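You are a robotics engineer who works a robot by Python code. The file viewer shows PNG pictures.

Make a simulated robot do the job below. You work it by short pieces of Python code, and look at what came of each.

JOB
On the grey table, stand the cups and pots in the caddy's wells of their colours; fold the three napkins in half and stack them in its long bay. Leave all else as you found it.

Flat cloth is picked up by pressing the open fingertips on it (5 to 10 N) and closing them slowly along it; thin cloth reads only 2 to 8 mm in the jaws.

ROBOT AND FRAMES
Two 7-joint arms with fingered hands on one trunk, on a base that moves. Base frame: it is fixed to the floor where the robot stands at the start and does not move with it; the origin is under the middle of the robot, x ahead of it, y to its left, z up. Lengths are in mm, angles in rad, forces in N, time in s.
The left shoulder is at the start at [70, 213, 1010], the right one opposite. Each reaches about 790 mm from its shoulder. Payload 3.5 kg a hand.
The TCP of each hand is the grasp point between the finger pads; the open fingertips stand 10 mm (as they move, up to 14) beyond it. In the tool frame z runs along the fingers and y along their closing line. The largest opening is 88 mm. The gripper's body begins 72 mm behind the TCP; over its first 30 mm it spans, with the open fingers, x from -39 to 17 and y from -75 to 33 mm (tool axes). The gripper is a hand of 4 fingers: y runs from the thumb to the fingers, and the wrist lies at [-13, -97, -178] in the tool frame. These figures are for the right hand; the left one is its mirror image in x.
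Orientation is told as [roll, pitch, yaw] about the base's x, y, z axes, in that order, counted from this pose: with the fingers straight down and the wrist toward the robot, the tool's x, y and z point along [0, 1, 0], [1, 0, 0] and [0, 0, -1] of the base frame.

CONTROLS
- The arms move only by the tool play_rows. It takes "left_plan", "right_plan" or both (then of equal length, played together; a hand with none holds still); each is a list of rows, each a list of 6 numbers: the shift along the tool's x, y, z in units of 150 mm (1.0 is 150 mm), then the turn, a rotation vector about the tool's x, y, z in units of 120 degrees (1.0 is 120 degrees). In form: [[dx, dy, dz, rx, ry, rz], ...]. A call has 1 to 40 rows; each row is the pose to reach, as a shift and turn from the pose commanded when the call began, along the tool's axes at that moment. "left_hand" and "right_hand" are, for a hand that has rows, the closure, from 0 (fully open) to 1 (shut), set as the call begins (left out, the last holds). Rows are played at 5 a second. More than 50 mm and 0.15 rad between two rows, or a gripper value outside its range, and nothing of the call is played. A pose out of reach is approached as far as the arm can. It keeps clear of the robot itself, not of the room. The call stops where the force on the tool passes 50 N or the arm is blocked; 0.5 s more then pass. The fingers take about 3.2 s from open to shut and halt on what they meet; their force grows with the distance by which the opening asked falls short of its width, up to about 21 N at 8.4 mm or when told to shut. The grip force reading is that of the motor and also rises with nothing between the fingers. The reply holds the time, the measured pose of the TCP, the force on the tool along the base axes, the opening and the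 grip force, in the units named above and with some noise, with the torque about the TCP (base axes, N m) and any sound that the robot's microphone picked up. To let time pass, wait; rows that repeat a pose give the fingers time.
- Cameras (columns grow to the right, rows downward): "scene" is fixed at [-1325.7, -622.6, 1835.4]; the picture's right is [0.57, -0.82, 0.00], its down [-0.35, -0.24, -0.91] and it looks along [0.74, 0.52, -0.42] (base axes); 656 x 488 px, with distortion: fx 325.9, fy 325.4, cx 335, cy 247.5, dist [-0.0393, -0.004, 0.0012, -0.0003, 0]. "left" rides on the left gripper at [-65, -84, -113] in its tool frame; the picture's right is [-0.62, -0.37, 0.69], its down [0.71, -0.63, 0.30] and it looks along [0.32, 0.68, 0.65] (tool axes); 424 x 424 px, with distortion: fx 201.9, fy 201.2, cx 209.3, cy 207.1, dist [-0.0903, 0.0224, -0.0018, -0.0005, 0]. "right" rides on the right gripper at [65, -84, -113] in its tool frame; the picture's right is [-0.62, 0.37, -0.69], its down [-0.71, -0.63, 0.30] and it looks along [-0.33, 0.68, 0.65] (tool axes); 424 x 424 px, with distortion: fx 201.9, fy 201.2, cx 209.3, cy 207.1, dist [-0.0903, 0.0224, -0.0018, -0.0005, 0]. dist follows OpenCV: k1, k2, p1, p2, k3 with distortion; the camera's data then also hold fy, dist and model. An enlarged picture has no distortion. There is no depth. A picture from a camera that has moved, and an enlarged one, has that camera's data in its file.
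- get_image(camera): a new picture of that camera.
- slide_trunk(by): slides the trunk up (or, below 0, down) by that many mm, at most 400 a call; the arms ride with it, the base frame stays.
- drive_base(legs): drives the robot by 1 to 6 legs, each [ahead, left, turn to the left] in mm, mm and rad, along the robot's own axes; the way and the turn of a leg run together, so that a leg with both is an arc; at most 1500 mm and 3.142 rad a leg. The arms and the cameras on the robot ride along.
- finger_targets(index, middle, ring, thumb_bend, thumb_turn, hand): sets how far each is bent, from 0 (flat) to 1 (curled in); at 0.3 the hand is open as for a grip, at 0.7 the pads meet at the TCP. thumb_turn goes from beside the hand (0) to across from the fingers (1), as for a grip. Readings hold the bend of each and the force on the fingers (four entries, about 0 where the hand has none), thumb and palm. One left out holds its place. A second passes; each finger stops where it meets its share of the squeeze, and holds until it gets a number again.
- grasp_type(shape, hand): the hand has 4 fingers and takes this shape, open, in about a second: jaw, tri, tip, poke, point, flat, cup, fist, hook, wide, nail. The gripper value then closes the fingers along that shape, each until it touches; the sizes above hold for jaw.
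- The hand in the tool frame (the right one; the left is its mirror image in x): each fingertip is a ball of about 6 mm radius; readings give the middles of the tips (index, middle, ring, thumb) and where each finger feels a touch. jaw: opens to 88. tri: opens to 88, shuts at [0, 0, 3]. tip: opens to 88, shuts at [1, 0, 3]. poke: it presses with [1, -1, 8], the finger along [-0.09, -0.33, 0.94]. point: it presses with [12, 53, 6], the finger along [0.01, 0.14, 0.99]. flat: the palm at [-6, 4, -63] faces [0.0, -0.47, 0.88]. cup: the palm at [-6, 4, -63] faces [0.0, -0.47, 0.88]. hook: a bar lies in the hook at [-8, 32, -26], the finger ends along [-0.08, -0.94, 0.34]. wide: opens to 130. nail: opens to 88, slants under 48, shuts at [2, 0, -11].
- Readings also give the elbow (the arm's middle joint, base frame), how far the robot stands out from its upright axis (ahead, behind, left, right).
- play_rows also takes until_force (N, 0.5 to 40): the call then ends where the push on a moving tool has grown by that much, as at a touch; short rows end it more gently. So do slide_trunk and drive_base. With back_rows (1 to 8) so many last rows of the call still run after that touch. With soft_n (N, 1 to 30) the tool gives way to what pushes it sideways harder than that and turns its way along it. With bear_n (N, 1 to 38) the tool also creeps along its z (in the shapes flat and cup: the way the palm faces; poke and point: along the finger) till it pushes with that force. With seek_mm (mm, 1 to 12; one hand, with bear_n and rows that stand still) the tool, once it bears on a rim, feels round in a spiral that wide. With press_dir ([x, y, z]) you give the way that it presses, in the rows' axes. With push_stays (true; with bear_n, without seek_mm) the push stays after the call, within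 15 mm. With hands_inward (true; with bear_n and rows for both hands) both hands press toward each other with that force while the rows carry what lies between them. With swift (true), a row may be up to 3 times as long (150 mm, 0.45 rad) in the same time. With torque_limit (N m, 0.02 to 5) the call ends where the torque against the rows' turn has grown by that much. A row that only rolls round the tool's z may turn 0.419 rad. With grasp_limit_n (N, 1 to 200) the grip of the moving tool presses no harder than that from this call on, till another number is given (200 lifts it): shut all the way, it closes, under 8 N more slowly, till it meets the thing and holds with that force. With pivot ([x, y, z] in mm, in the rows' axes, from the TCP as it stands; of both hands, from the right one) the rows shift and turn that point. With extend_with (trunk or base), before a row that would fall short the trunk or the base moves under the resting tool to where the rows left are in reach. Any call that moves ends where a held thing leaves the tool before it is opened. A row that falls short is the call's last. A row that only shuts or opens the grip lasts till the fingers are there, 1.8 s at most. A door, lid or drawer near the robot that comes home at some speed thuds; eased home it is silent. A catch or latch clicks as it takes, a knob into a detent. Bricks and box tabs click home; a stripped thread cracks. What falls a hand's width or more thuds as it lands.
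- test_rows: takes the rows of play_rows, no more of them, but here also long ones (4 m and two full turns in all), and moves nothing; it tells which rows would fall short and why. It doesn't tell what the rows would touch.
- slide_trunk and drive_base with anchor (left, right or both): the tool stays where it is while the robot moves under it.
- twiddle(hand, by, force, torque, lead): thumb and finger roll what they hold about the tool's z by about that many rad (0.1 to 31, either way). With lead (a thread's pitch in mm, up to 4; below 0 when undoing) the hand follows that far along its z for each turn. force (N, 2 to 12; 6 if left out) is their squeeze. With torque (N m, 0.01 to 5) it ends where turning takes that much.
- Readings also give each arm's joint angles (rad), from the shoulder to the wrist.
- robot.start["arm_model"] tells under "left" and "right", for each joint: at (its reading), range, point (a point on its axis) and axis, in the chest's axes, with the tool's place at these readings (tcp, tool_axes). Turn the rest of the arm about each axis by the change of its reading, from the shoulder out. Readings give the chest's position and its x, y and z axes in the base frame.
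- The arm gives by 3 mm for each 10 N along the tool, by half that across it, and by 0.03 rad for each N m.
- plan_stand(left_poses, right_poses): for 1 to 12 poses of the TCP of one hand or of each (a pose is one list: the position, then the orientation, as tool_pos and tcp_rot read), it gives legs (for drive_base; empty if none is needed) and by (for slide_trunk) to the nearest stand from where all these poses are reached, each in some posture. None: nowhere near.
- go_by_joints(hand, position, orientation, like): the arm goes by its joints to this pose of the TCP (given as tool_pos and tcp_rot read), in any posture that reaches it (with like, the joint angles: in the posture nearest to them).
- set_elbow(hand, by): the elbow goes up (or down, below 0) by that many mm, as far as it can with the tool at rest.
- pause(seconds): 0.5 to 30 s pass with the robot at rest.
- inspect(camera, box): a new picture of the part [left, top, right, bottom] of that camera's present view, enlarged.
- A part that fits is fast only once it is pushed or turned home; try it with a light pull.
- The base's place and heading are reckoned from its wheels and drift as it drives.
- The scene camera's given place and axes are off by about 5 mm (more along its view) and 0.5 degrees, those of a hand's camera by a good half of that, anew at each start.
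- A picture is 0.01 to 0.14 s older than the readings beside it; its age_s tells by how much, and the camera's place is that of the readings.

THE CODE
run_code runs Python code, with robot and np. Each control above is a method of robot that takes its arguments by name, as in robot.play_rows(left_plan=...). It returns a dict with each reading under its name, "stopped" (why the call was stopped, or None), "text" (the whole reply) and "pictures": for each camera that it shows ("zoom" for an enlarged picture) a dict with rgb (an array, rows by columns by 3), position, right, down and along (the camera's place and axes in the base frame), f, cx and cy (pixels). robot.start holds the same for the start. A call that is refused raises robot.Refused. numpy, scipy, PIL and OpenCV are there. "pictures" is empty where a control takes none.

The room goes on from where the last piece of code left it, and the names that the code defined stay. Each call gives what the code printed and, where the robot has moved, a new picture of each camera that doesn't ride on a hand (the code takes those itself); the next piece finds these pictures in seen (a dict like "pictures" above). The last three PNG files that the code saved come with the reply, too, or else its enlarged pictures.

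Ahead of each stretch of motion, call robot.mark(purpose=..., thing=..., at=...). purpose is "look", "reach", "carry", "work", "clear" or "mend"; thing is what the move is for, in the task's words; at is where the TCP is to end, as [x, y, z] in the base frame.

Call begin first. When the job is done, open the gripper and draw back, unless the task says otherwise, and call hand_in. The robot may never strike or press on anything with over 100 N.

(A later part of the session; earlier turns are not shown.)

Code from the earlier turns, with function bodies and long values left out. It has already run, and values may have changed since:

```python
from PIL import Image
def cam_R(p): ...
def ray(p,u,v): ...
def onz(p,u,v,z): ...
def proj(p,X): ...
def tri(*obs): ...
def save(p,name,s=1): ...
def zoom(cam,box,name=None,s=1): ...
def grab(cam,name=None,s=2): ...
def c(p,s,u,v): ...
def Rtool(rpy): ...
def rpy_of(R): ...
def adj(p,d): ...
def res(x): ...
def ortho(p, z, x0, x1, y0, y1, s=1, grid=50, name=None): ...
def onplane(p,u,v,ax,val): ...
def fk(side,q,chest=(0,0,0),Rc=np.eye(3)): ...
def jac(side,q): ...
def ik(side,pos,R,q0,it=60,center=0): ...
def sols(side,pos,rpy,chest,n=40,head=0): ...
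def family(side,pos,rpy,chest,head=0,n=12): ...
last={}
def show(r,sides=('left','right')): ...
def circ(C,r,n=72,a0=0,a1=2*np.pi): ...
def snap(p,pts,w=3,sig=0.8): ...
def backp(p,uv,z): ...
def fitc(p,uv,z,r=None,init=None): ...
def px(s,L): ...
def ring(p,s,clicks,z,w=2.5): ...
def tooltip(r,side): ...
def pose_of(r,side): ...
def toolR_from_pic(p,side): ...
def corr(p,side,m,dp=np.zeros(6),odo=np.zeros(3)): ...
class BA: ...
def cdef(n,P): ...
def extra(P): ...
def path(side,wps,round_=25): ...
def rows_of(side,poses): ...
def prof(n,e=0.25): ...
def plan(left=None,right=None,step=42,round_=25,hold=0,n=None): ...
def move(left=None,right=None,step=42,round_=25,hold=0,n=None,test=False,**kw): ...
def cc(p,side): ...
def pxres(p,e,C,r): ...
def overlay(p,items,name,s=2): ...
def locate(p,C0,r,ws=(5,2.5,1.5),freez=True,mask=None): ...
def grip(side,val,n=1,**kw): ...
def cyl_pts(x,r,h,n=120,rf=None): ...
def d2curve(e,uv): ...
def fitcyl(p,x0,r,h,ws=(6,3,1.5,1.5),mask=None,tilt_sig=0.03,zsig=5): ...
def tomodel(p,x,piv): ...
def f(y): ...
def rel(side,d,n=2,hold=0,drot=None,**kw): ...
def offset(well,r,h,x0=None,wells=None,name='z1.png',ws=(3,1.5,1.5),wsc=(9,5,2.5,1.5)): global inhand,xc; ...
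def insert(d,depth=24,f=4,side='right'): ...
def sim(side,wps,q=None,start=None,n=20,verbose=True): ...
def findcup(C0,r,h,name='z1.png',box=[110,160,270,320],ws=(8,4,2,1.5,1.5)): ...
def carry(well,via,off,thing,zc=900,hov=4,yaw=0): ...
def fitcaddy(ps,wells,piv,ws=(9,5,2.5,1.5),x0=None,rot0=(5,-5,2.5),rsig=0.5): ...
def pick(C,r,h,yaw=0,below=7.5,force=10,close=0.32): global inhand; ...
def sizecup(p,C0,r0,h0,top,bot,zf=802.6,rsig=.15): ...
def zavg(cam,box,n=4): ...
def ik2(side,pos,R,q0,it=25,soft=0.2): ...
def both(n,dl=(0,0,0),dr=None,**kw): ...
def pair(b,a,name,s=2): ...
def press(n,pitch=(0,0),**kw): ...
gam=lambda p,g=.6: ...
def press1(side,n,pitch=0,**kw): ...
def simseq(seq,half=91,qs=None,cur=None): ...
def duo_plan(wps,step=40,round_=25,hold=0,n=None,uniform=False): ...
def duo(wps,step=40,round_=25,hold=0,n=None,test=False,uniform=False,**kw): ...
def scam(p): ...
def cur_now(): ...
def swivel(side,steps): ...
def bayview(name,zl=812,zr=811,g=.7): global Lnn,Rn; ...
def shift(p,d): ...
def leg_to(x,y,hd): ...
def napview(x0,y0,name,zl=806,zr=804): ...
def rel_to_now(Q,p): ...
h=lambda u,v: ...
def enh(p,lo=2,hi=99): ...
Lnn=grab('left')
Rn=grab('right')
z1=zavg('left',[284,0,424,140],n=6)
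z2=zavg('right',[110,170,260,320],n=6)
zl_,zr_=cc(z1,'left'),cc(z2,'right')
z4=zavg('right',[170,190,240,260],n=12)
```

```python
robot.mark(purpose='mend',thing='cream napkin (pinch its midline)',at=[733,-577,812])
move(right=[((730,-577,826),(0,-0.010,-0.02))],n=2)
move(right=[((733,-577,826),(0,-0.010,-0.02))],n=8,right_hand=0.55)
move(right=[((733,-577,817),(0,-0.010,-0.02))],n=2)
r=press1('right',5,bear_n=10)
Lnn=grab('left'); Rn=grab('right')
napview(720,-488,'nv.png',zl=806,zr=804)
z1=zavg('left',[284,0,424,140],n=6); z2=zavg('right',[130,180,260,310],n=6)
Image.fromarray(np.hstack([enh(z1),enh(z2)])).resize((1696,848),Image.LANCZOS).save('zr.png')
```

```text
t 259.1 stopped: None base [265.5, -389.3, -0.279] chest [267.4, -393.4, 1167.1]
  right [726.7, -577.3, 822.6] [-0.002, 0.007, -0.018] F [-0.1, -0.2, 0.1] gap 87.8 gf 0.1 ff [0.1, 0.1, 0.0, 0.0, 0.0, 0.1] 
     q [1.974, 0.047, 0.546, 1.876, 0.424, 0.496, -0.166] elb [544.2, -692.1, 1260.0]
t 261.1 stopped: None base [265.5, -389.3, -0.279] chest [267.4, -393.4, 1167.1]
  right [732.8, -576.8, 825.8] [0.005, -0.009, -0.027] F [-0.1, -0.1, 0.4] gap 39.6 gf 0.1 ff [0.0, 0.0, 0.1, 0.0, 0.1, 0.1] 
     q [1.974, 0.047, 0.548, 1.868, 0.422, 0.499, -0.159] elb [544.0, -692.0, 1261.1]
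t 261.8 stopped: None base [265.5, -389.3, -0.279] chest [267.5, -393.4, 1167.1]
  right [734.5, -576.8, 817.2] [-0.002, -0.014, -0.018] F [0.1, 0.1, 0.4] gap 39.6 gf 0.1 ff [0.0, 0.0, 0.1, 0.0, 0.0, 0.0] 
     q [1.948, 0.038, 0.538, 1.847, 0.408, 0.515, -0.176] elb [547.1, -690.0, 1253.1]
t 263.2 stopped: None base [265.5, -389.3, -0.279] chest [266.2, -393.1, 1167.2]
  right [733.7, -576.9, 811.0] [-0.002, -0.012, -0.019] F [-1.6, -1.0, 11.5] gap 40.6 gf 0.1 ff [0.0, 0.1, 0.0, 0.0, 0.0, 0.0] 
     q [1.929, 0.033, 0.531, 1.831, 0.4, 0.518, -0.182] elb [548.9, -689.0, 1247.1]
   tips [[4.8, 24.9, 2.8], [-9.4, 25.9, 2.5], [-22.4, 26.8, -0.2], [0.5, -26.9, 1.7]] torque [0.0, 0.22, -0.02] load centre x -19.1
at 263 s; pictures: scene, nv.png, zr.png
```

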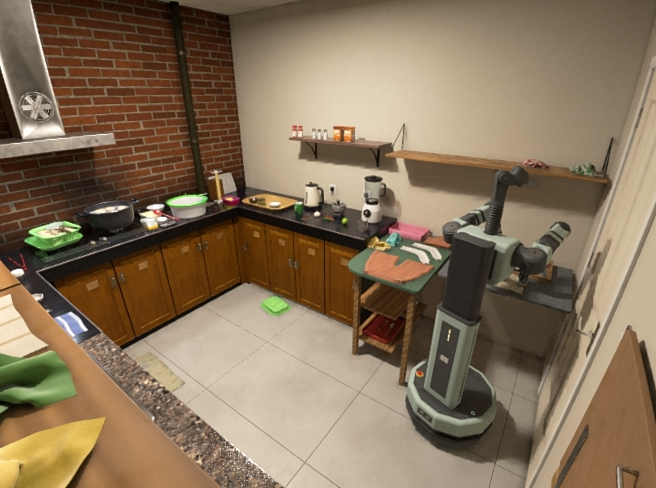

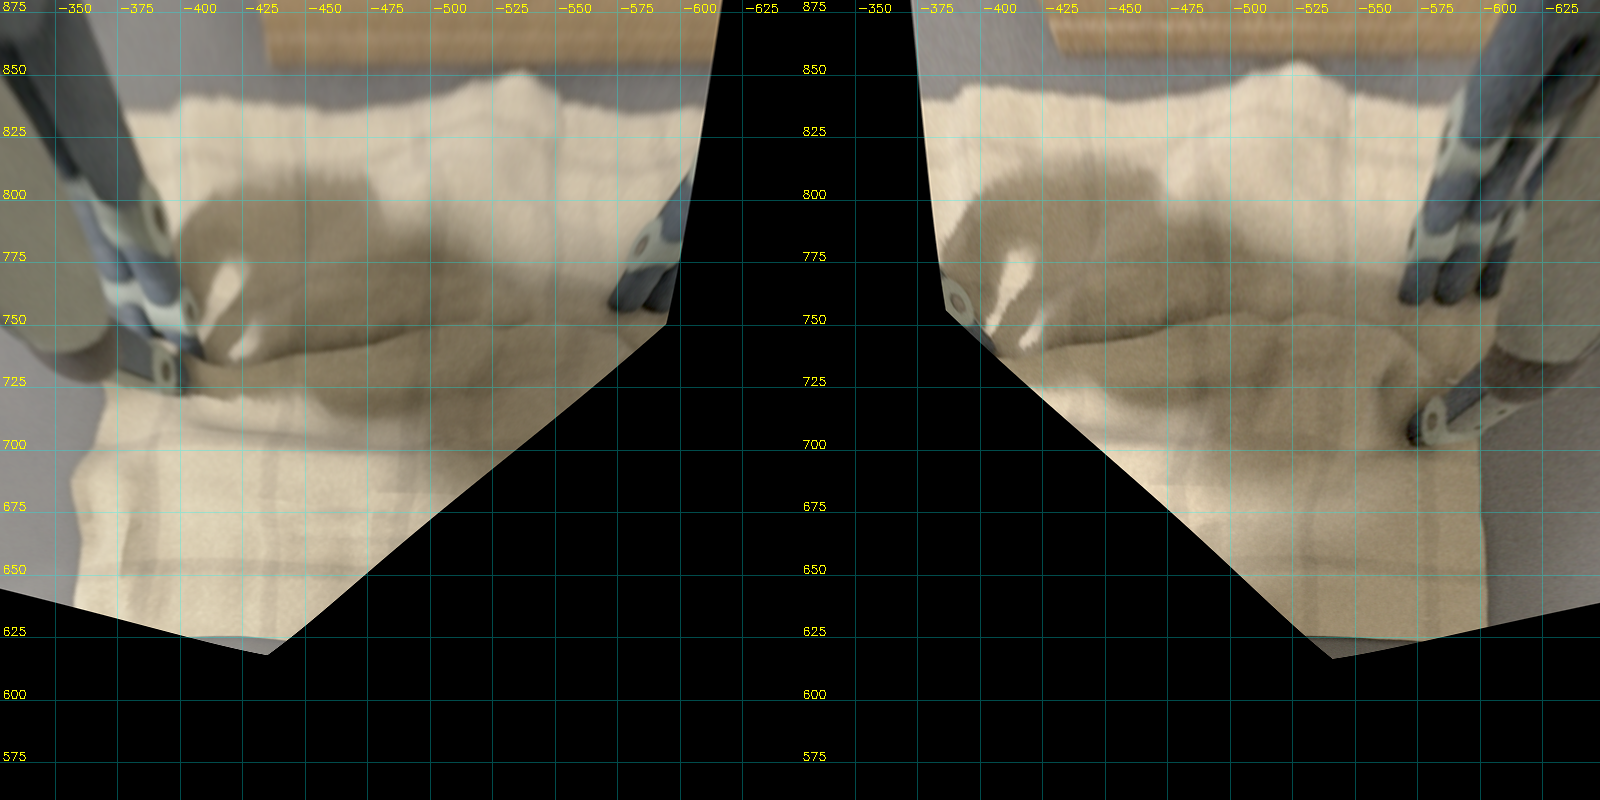

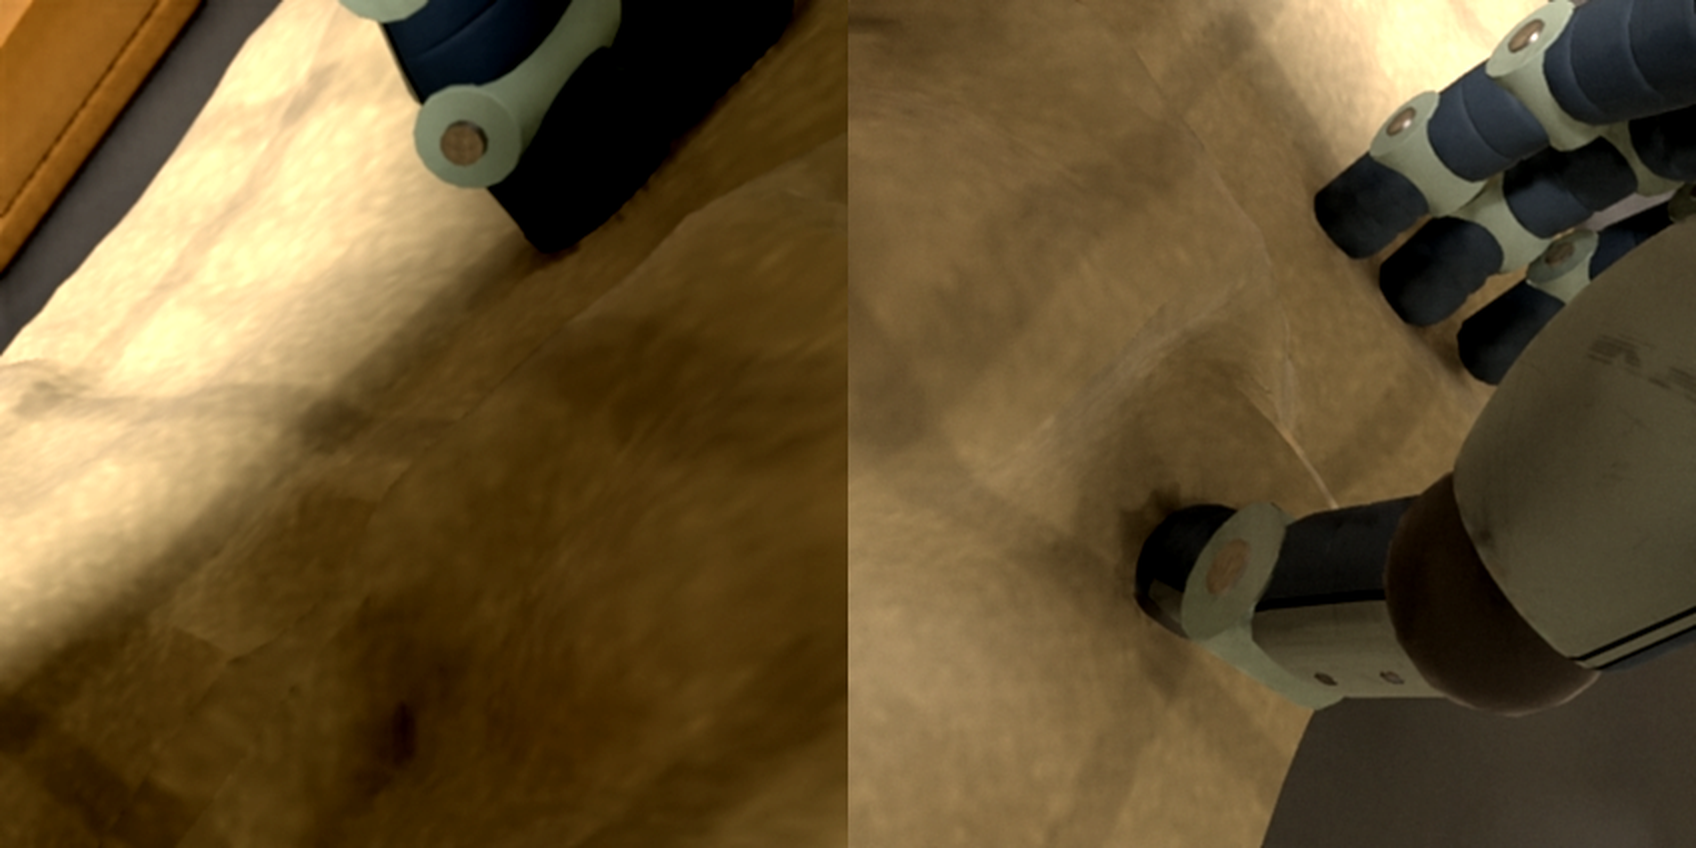

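```python
robot.mark(purpose='mend',thing='cream napkin (smooth the pleat)',at=[702,-577,812])
move(right=[((730,-577,827),(0,-0.010,-0.02)),((716,-577,826),(0,-0.010,-0.02)),((716,-577,817),(0,-0.010,-0.02))],n=5,round_=5)
r=press1('right',5,bear_n=12)
Rn=grab('right'); napview(720,-488,'nv.png',zl=806,zr=804)
```

```text
t 264.7 stopped: None base [265.5, -389.3, -0.279] chest [267.5, -393.5, 1167.3]
  right [716.4, -577.5, 812.1] [0.0, -0.009, -0.017] F [-0.2, -0.4, 0.0] gap 40.1 gf 0.0 ff [0.0, 0.0, 0.0, 0.0, 0.1, 0.1] 
     q [1.948, 0.044, 0.527, 1.908, 0.41, 0.567, -0.157] elb [546.9, -692.0, 1253.0]
t 265.8 stopped: None base [265.5, -389.3, -0.279] chest [265.8, -393.1, 1167.2]
  right [717.3, -577.0, 810.6] [0.0, -0.012, -0.019] F [-0.8, -1.0, 11.0] gap 40.3 gf 0.0 ff [0.0, 0.0, 0.0, 0.0, 0.0, 0.0] 
     q [1.941, 0.042, 0.525, 1.895, 0.405, 0.565, -0.159] elb [548.1, -691.0, 1250.9]
   tips [[5.1, 25.8, 2.6], [-8.7, 25.2, 2.4], [-22.4, 26.8, -0.2], [-0.4, -27.4, 1.8]] torque [0.03, 0.01, 0.02] load centre x -0.9
at 266 s; pictures: scene, nv.png
```

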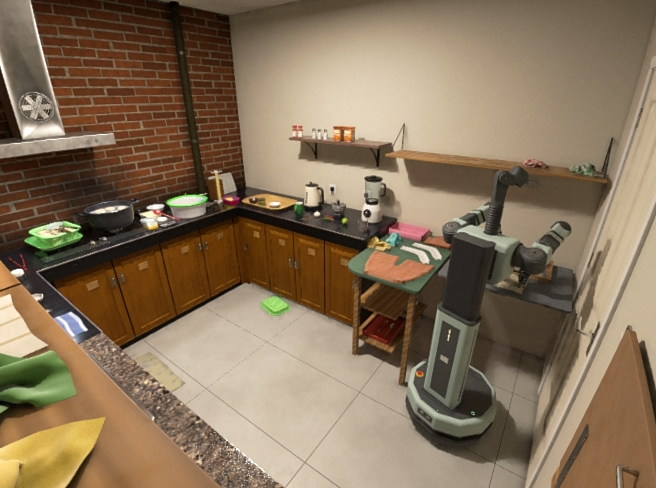

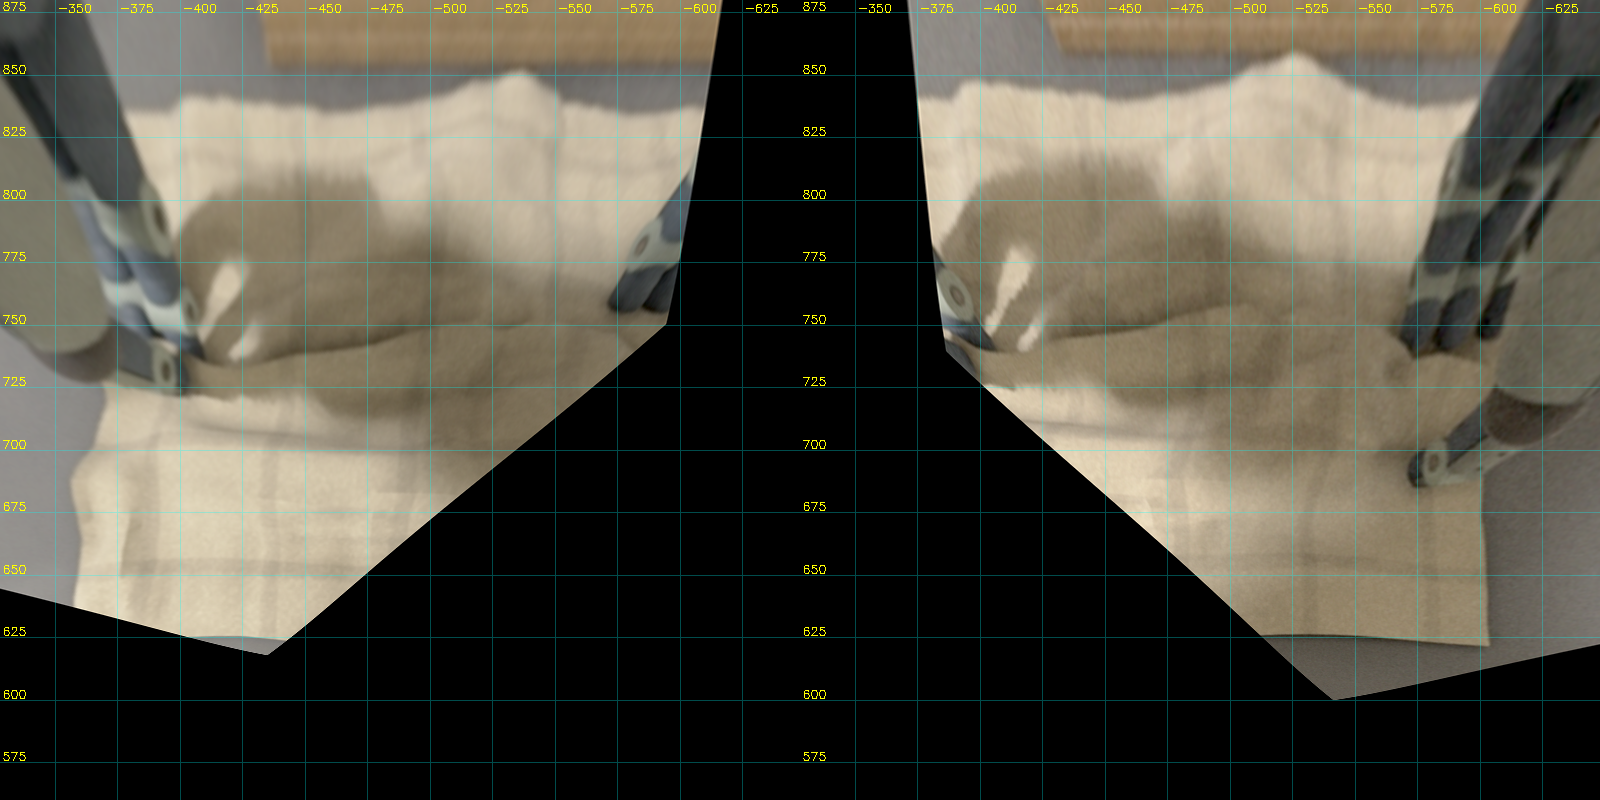

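```python
p0,Rm0=pose_of(last,'right')
rows=[[float(v) for v in np.r_[Rm0.T@np.array([-15*min(1,(i+1)/8),0,0])/150,Rm0.T@np.array([0,-0.003*min(1,(i+1)/3),0])/np.radians(120)]] for i in range(9)]
r=show(robot.play_rows(right_plan=rows,right_hand=0.0,bear_n=12),['right']); print(r['right_fingertips'],r['right_ft_torque'])
Lnn=grab('left'); Rn=grab('right')
napview(720,-488,'nv.png',zl=806,zr=804)
z1=zavg('left',[284,0,424,140],n=6); z2=zavg('right',[110,170,260,320],n=6)
Image.fromarray(np.hstack([enh(z1),enh(z2)])).resize((1696,848),Image.LANCZOS).save('zr.png')
```

```text
t 268.1 stopped: None base [265.5, -389.3, -0.279] chest [266.6, -392.6, 1167.4]
  right [705.5, -575.7, 808.6] [-0.002, -0.026, -0.023] F [4.0, 1.2, 13.7] gap 79.2 gf 0.1 ff [0.0, 0.0, 0.0, 0.1, 0.2, 0.0] 
     q [1.939, 0.04, 0.522, 1.948, 0.415, 0.632, -0.134] elb [548.1, -691.1, 1249.9]
[[5.3, 49.0, 2.1], [-8.8, 51.6, 1.7], [-23.7, 49.8, 0.0], [0.2, -51.4, 0.8]] [-0.06, -0.19, -0.07]
at 268 s; pictures: scene, nv.png, zr.png
```

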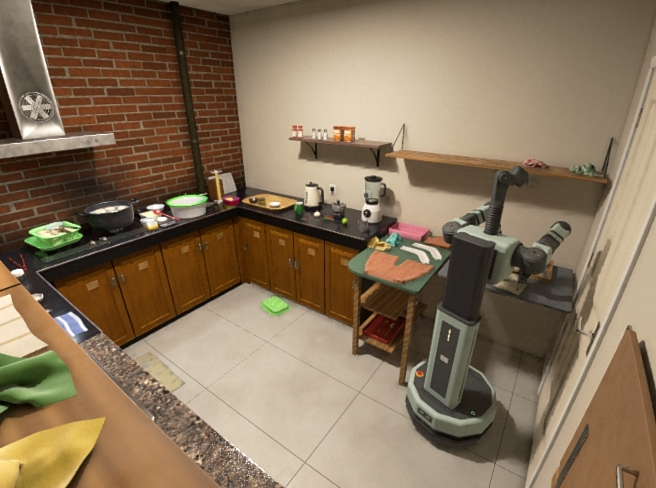

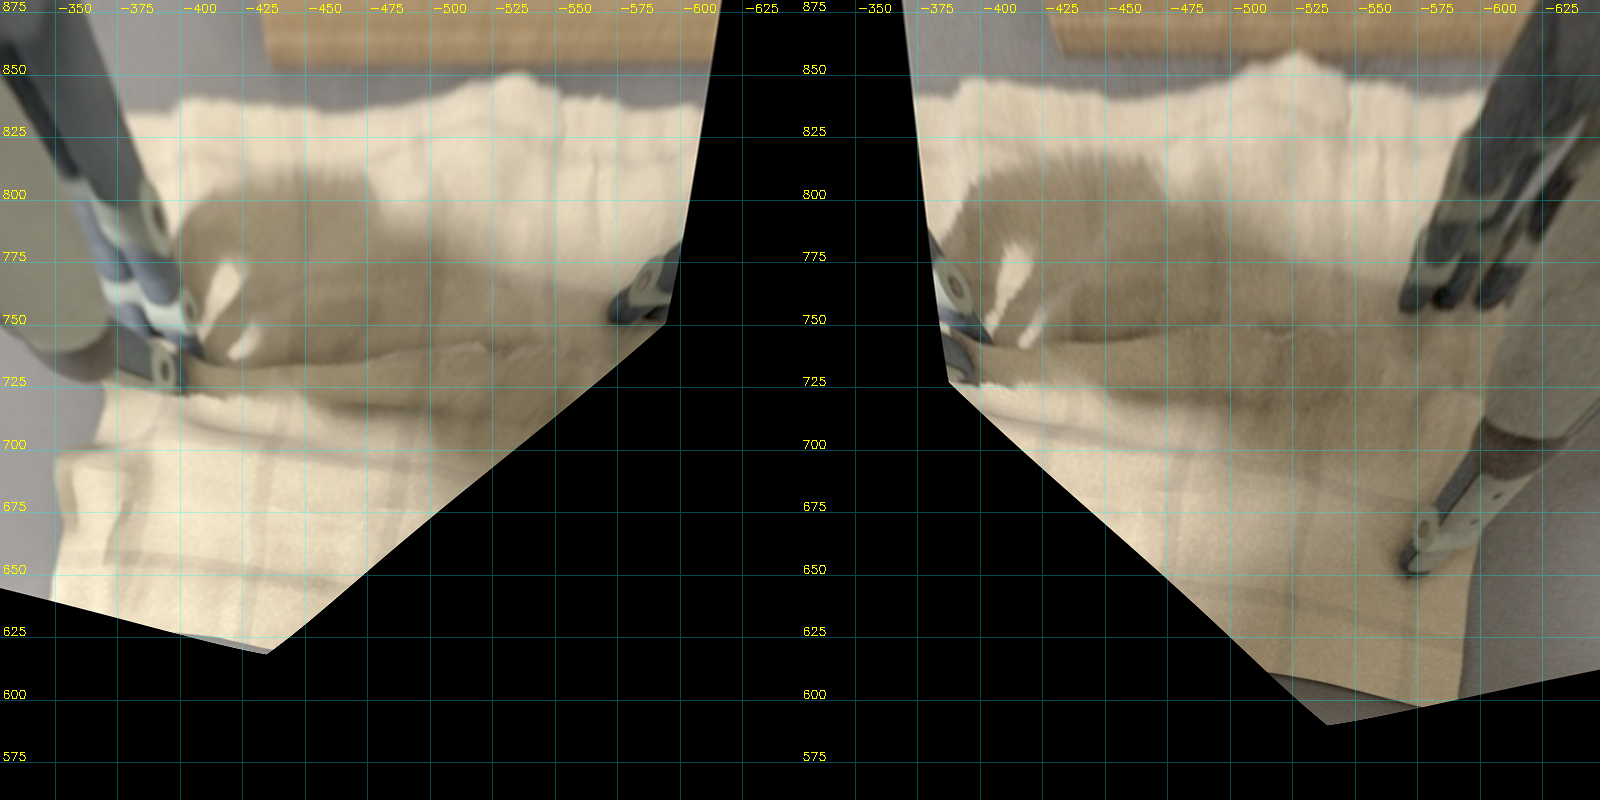

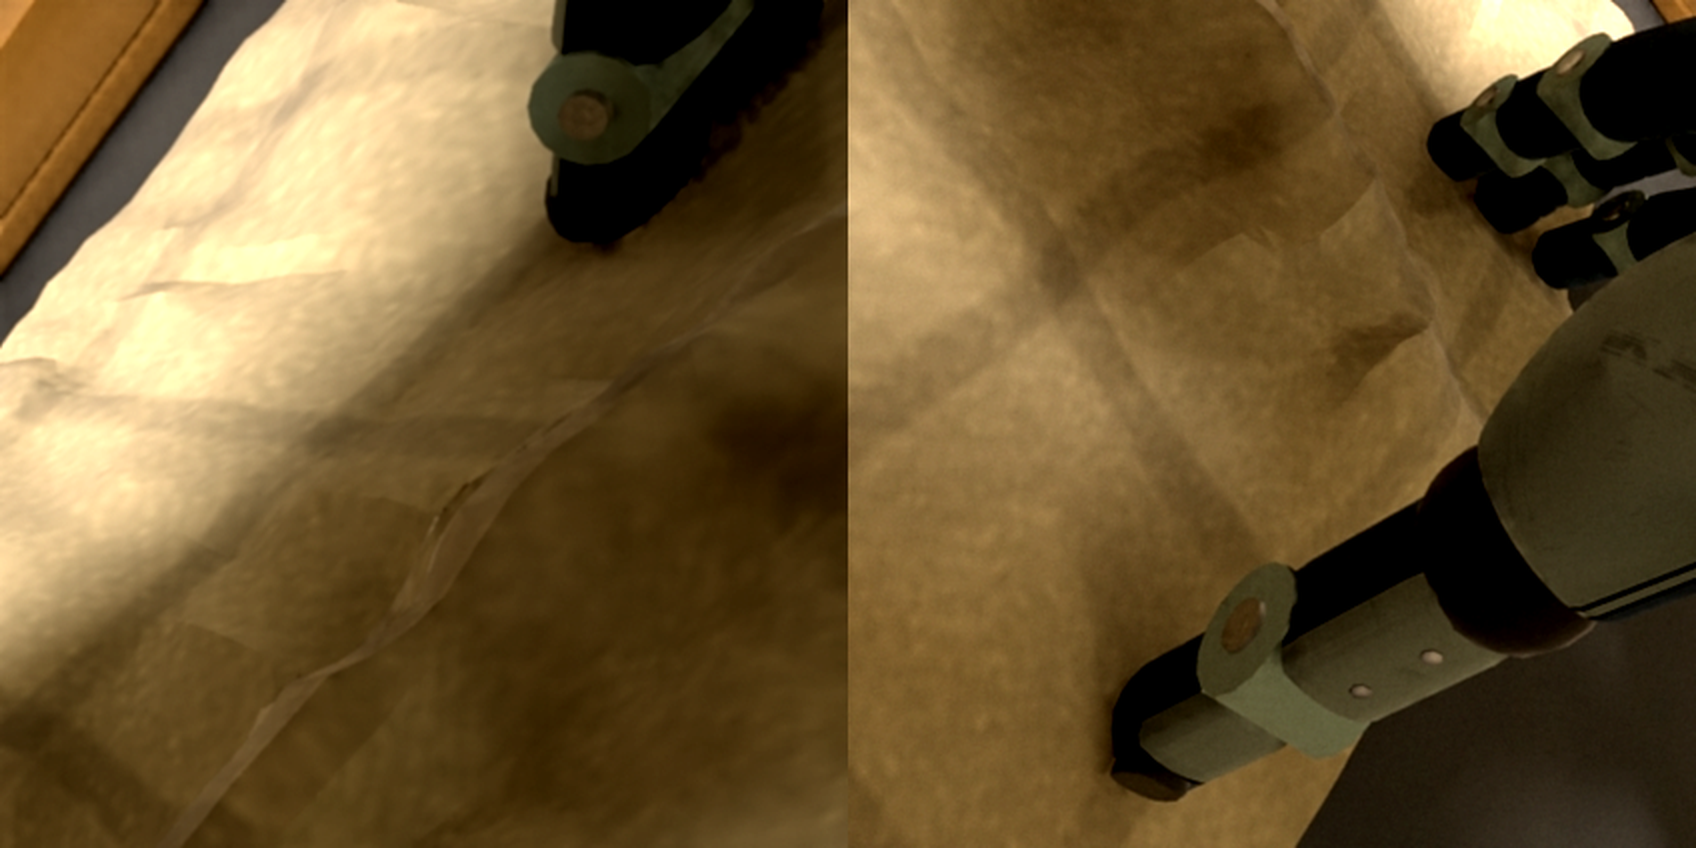

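```python
robot.mark(purpose='mend',thing='cream napkin (pinch its midline)',at=[720,-575,812])
move(right=[((705,-575,833),(0,-0.016,-0.04))],n=2)
move(right=[((718,-574,833),(0,-0.010,-0.06))],n=9,right_hand=0.6)
Lnn=grab('left'); Rn=grab('right')
napview(720,-488,'nv.png',zl=806,zr=804)
z1=zavg('left',[284,0,424,140],n=6); z2=zavg('right',[110,170,260,320],n=6)
Image.fromarray(np.hstack([enh(z1),enh(z2)])).resize((1696,848),Image.LANCZOS).save('zr.png')
print(last['right_fingertips'],last['left_gripper_force'],last['left_finger_gap'])
```

```text
t 269.3 stopped: None base [265.5, -389.3, -0.279] chest [267.4, -393.4, 1167.0]
  right [700.8, -576.7, 826.2] [0.0, -0.004, -0.037] F [0.6, -0.5, -0.1] gap 79.4 gf 0.1 ff [0.0, 0.0, 0.1, 0.1, 0.0, 0.0] 
     q [2.0, 0.049, 0.546, 1.991, 0.463, 0.585, -0.084] elb [541.8, -691.0, 1267.9]
t 271.6 stopped: None base [265.5, -389.3, -0.279] chest [267.5, -393.4, 1167.1]
  right [718.7, -573.8, 833.0] [-0.005, -0.007, -0.054] F [0.0, -0.3, 0.3] gap 35.5 gf 0.1 ff [0.0, 0.1, 0.1, 0.0, 0.0, 0.1] 
     q [2.007, 0.026, 0.564, 1.932, 0.487, 0.527, -0.065] elb [543.0, -685.1, 1269.9]
[[5.1, 23.6, 2.7], [-9.0, 22.7, 2.4], [-23.0, 24.2, 1.4], [0.0, -23.5, 2.4]] 12.2 2.9
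at 272 s; pictures: scene, nv.png, zr.png
```

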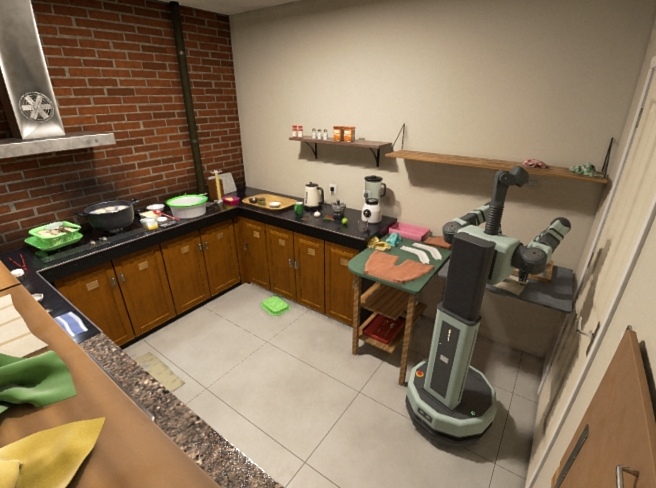

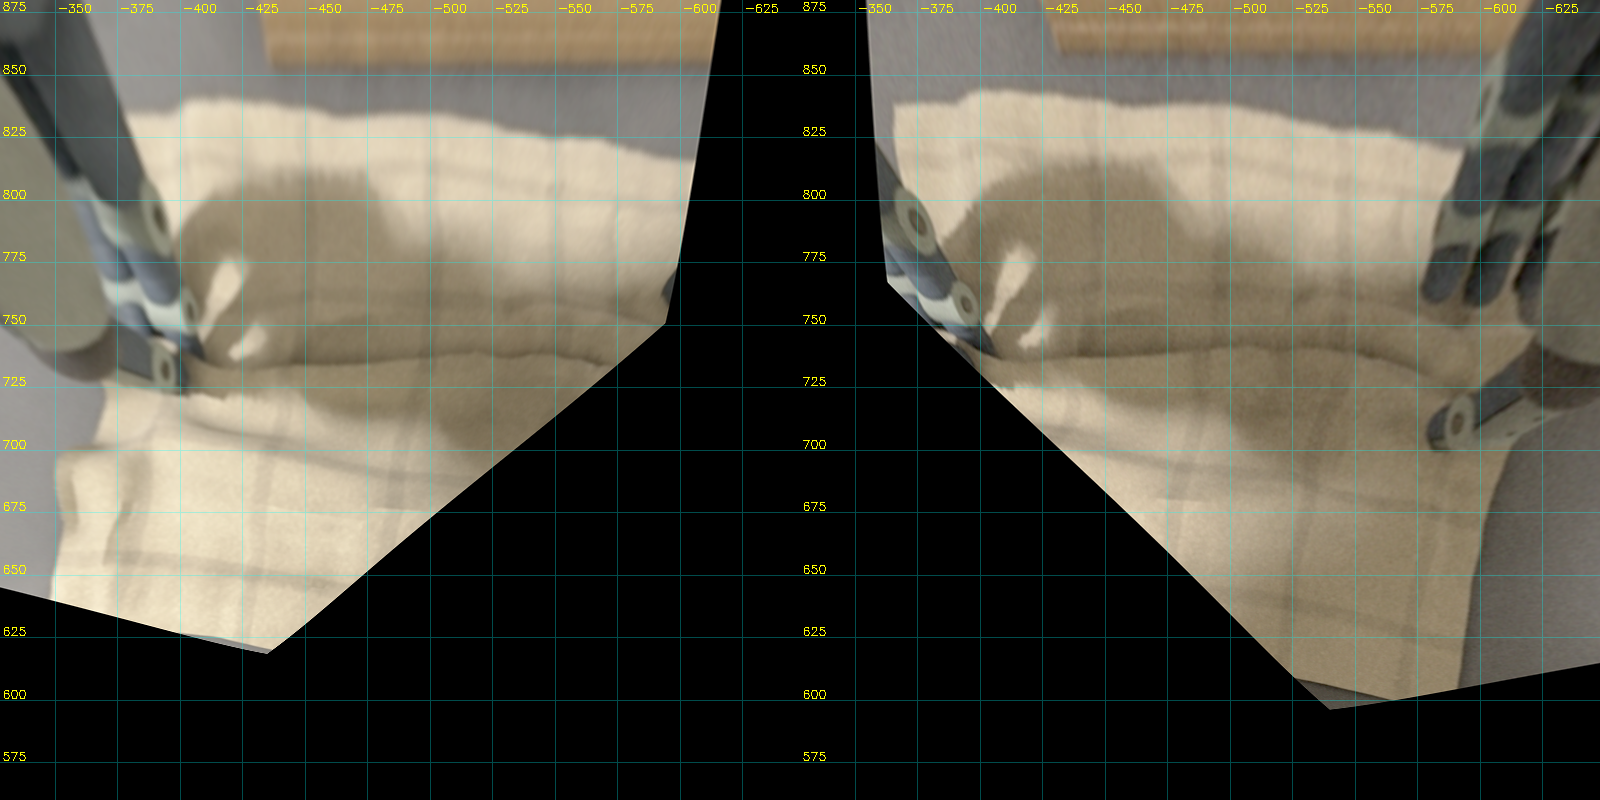

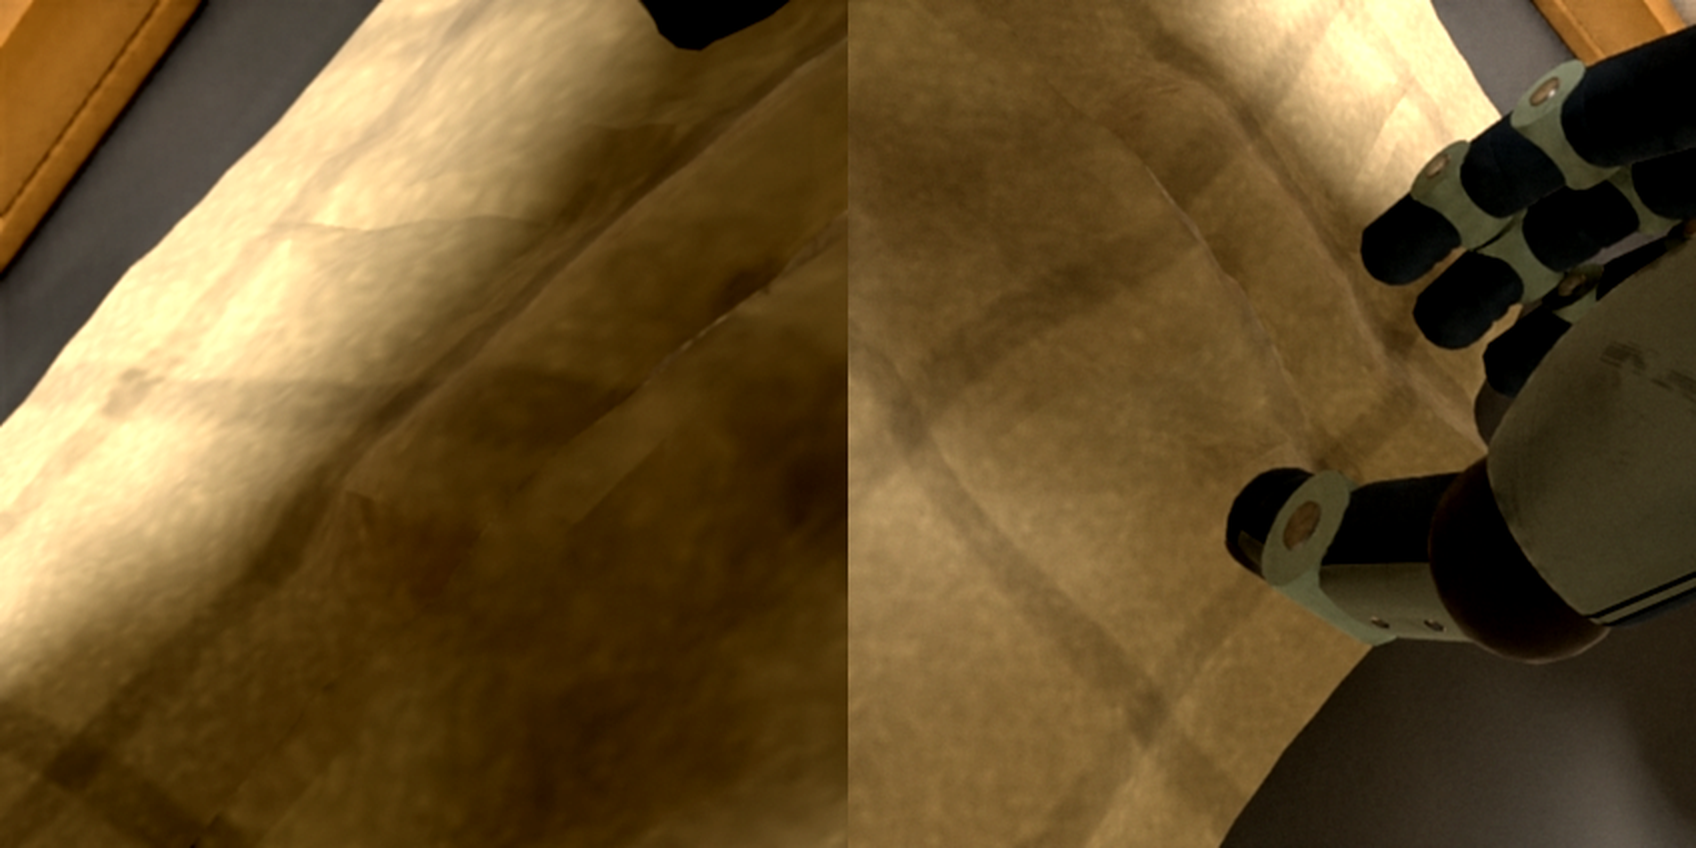

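```python
move(right=[((720,-574,817),(0,-0.010,-0.06))],n=4,right_hand=0.66)
r=press1('right',5,bear_n=10)
Lnn=grab('left'); Rn=grab('right')
napview(720,-488,'nv.png',zl=806,zr=804)
z1=zavg('left',[284,0,424,140],n=6); z2=zavg('right',[130,180,260,310],n=6)
Image.fromarray(np.hstack([enh(z1),enh(z2)])).resize((1696,848),Image.LANCZOS).save('zr.png')
```

```text
t 272.8 stopped: None base [265.5, -389.3, -0.279] chest [267.5, -393.4, 1167.1]
  right [718.6, -574.0, 817.4] [0.0, -0.012, -0.063] F [0.1, -0.3, 0.5] gap 30.5 gf 0.1 ff [0.0, 0.0, 0.0, 0.0, 0.2, 0.0] 
     q [1.96, 0.017, 0.548, 1.906, 0.471, 0.559, -0.066] elb [547.9, -682.9, 1257.0]
t 274.3 stopped: None base [265.5, -389.3, -0.279] chest [266.2, -392.8, 1167.3]
  right [720.8, -573.7, 810.8] [0.002, -0.012, -0.064] F [-0.8, -0.5, 11.0] gap 30.7 gf 0.0 ff [0.0, 0.0, 0.0, 0.0, 0.3, 0.0] 
     q [1.937, 0.012, 0.541, 1.88, 0.461, 0.56, -0.077] elb [550.1, -682.9, 1249.8]
   tips [[4.8, 20.3, 3.4], [-8.8, 19.8, 3.2], [-22.9, 21.7, 0.9], [-0.4, -22.8, 2.0]] torque [0.02, 0.13, 0.03] load centre x -11.8
at 274 s; pictures: scene, nv.png, zr.png
```

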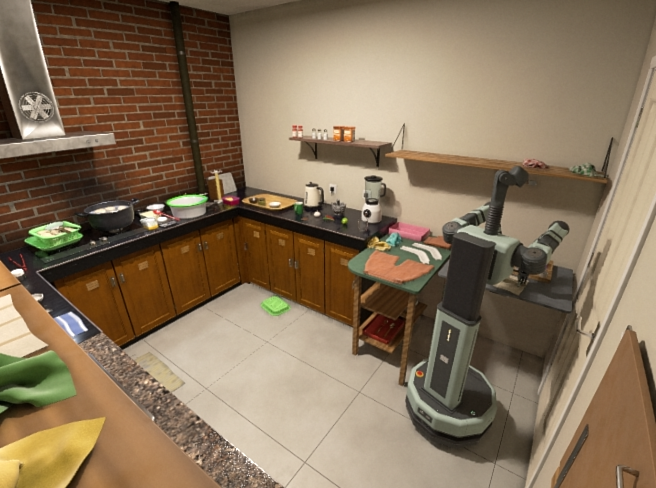

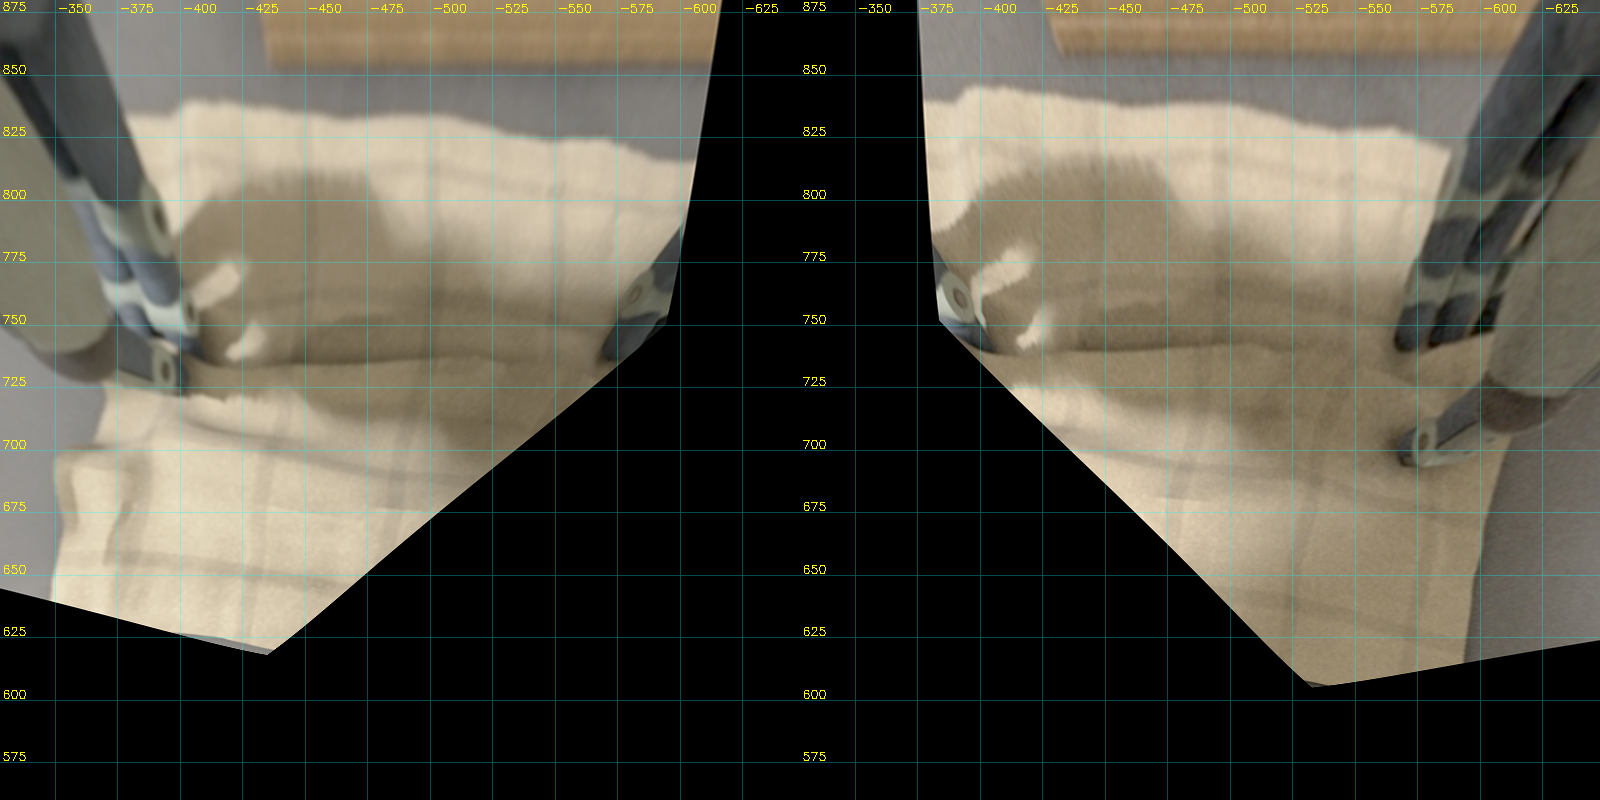

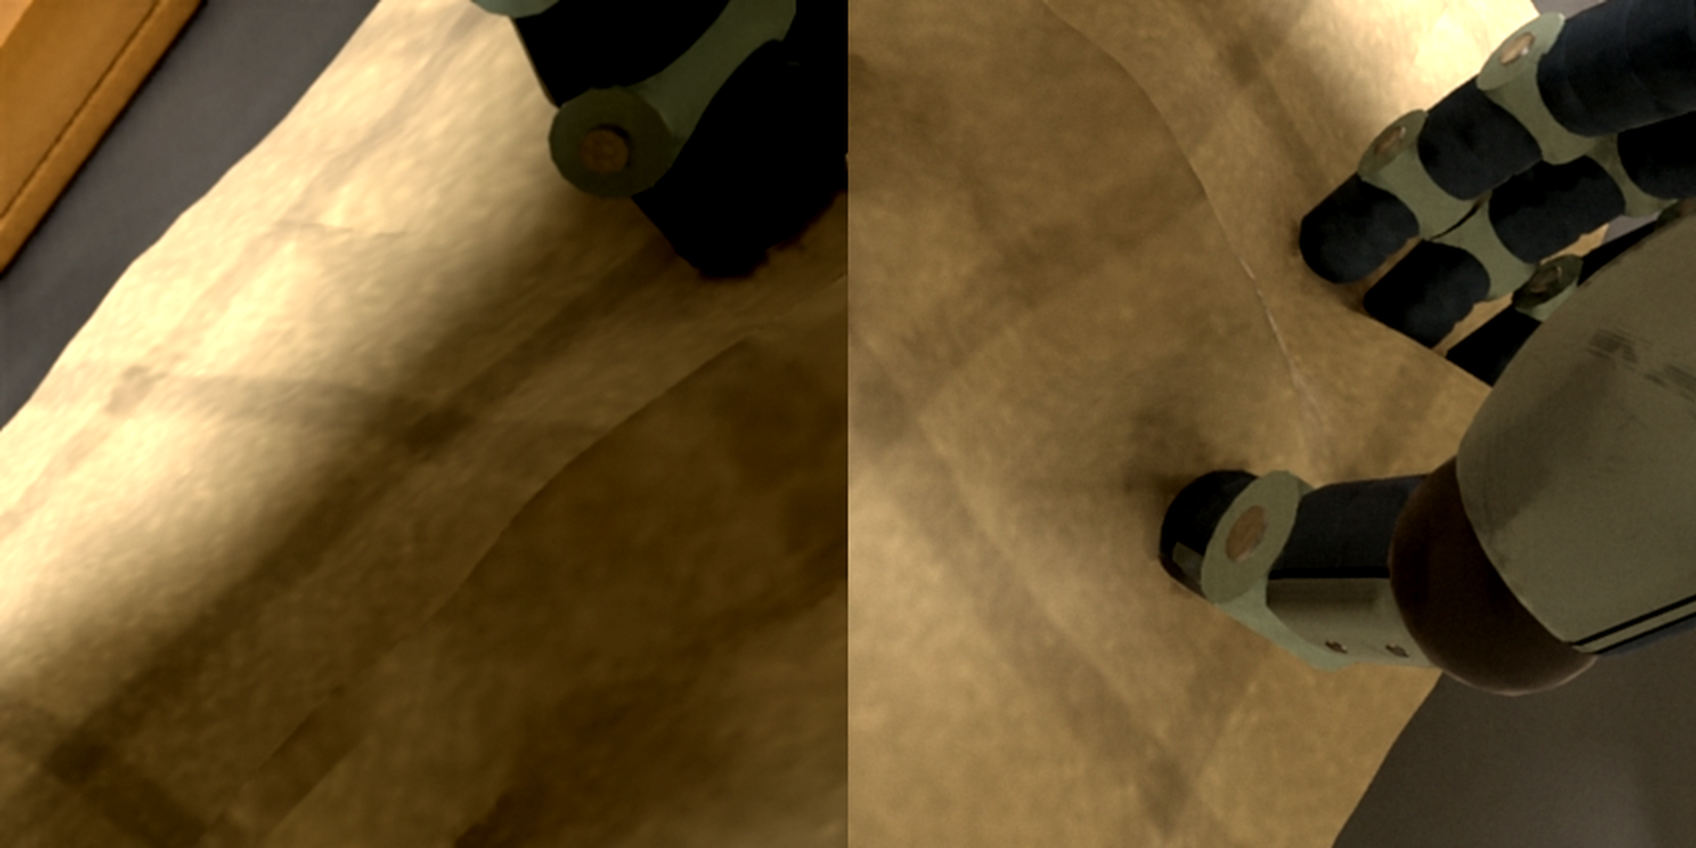

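```python
r=press1('right',5,bear_n=10,right_hand=0.8,grasp_limit_n=12)
Lnn=grab('left'); Rn=grab('right')
napview(720,-488,'nv.png',zl=806,zr=804)
z1=zavg('left',[284,0,424,140],n=6); z2=zavg('right',[130,180,260,310],n=6)
Image.fromarray(np.hstack([enh(z1),enh(z2)])).resize((1696,848),Image.LANCZOS).save('zr.png')
```

```text
t 276.4 stopped: None base [265.5, -389.3, -0.279] chest [266.5, -392.9, 1167.4]
  right [722.9, -573.9, 809.6] [0.0, -0.025, -0.063] F [3.0, 0.1, 11.4] gap 15.4 gf 0.7 ff [0.0, 0.0, 0.1, 0.2, 0.1, 0.0] 
     q [1.932, 0.009, 0.538, 1.876, 0.456, 0.576, -0.079] elb [550.9, -682.0, 1248.1]
   tips [[4.7, 8.5, 2.0], [-9.3, 11.4, 1.6], [-23.0, 6.8, 0.2], [0.6, -8.8, 0.3]] torque [-0.01, -0.06, 0.04] load centre x 5.3
at 276 s; pictures: scene, nv.png, zr.png
```

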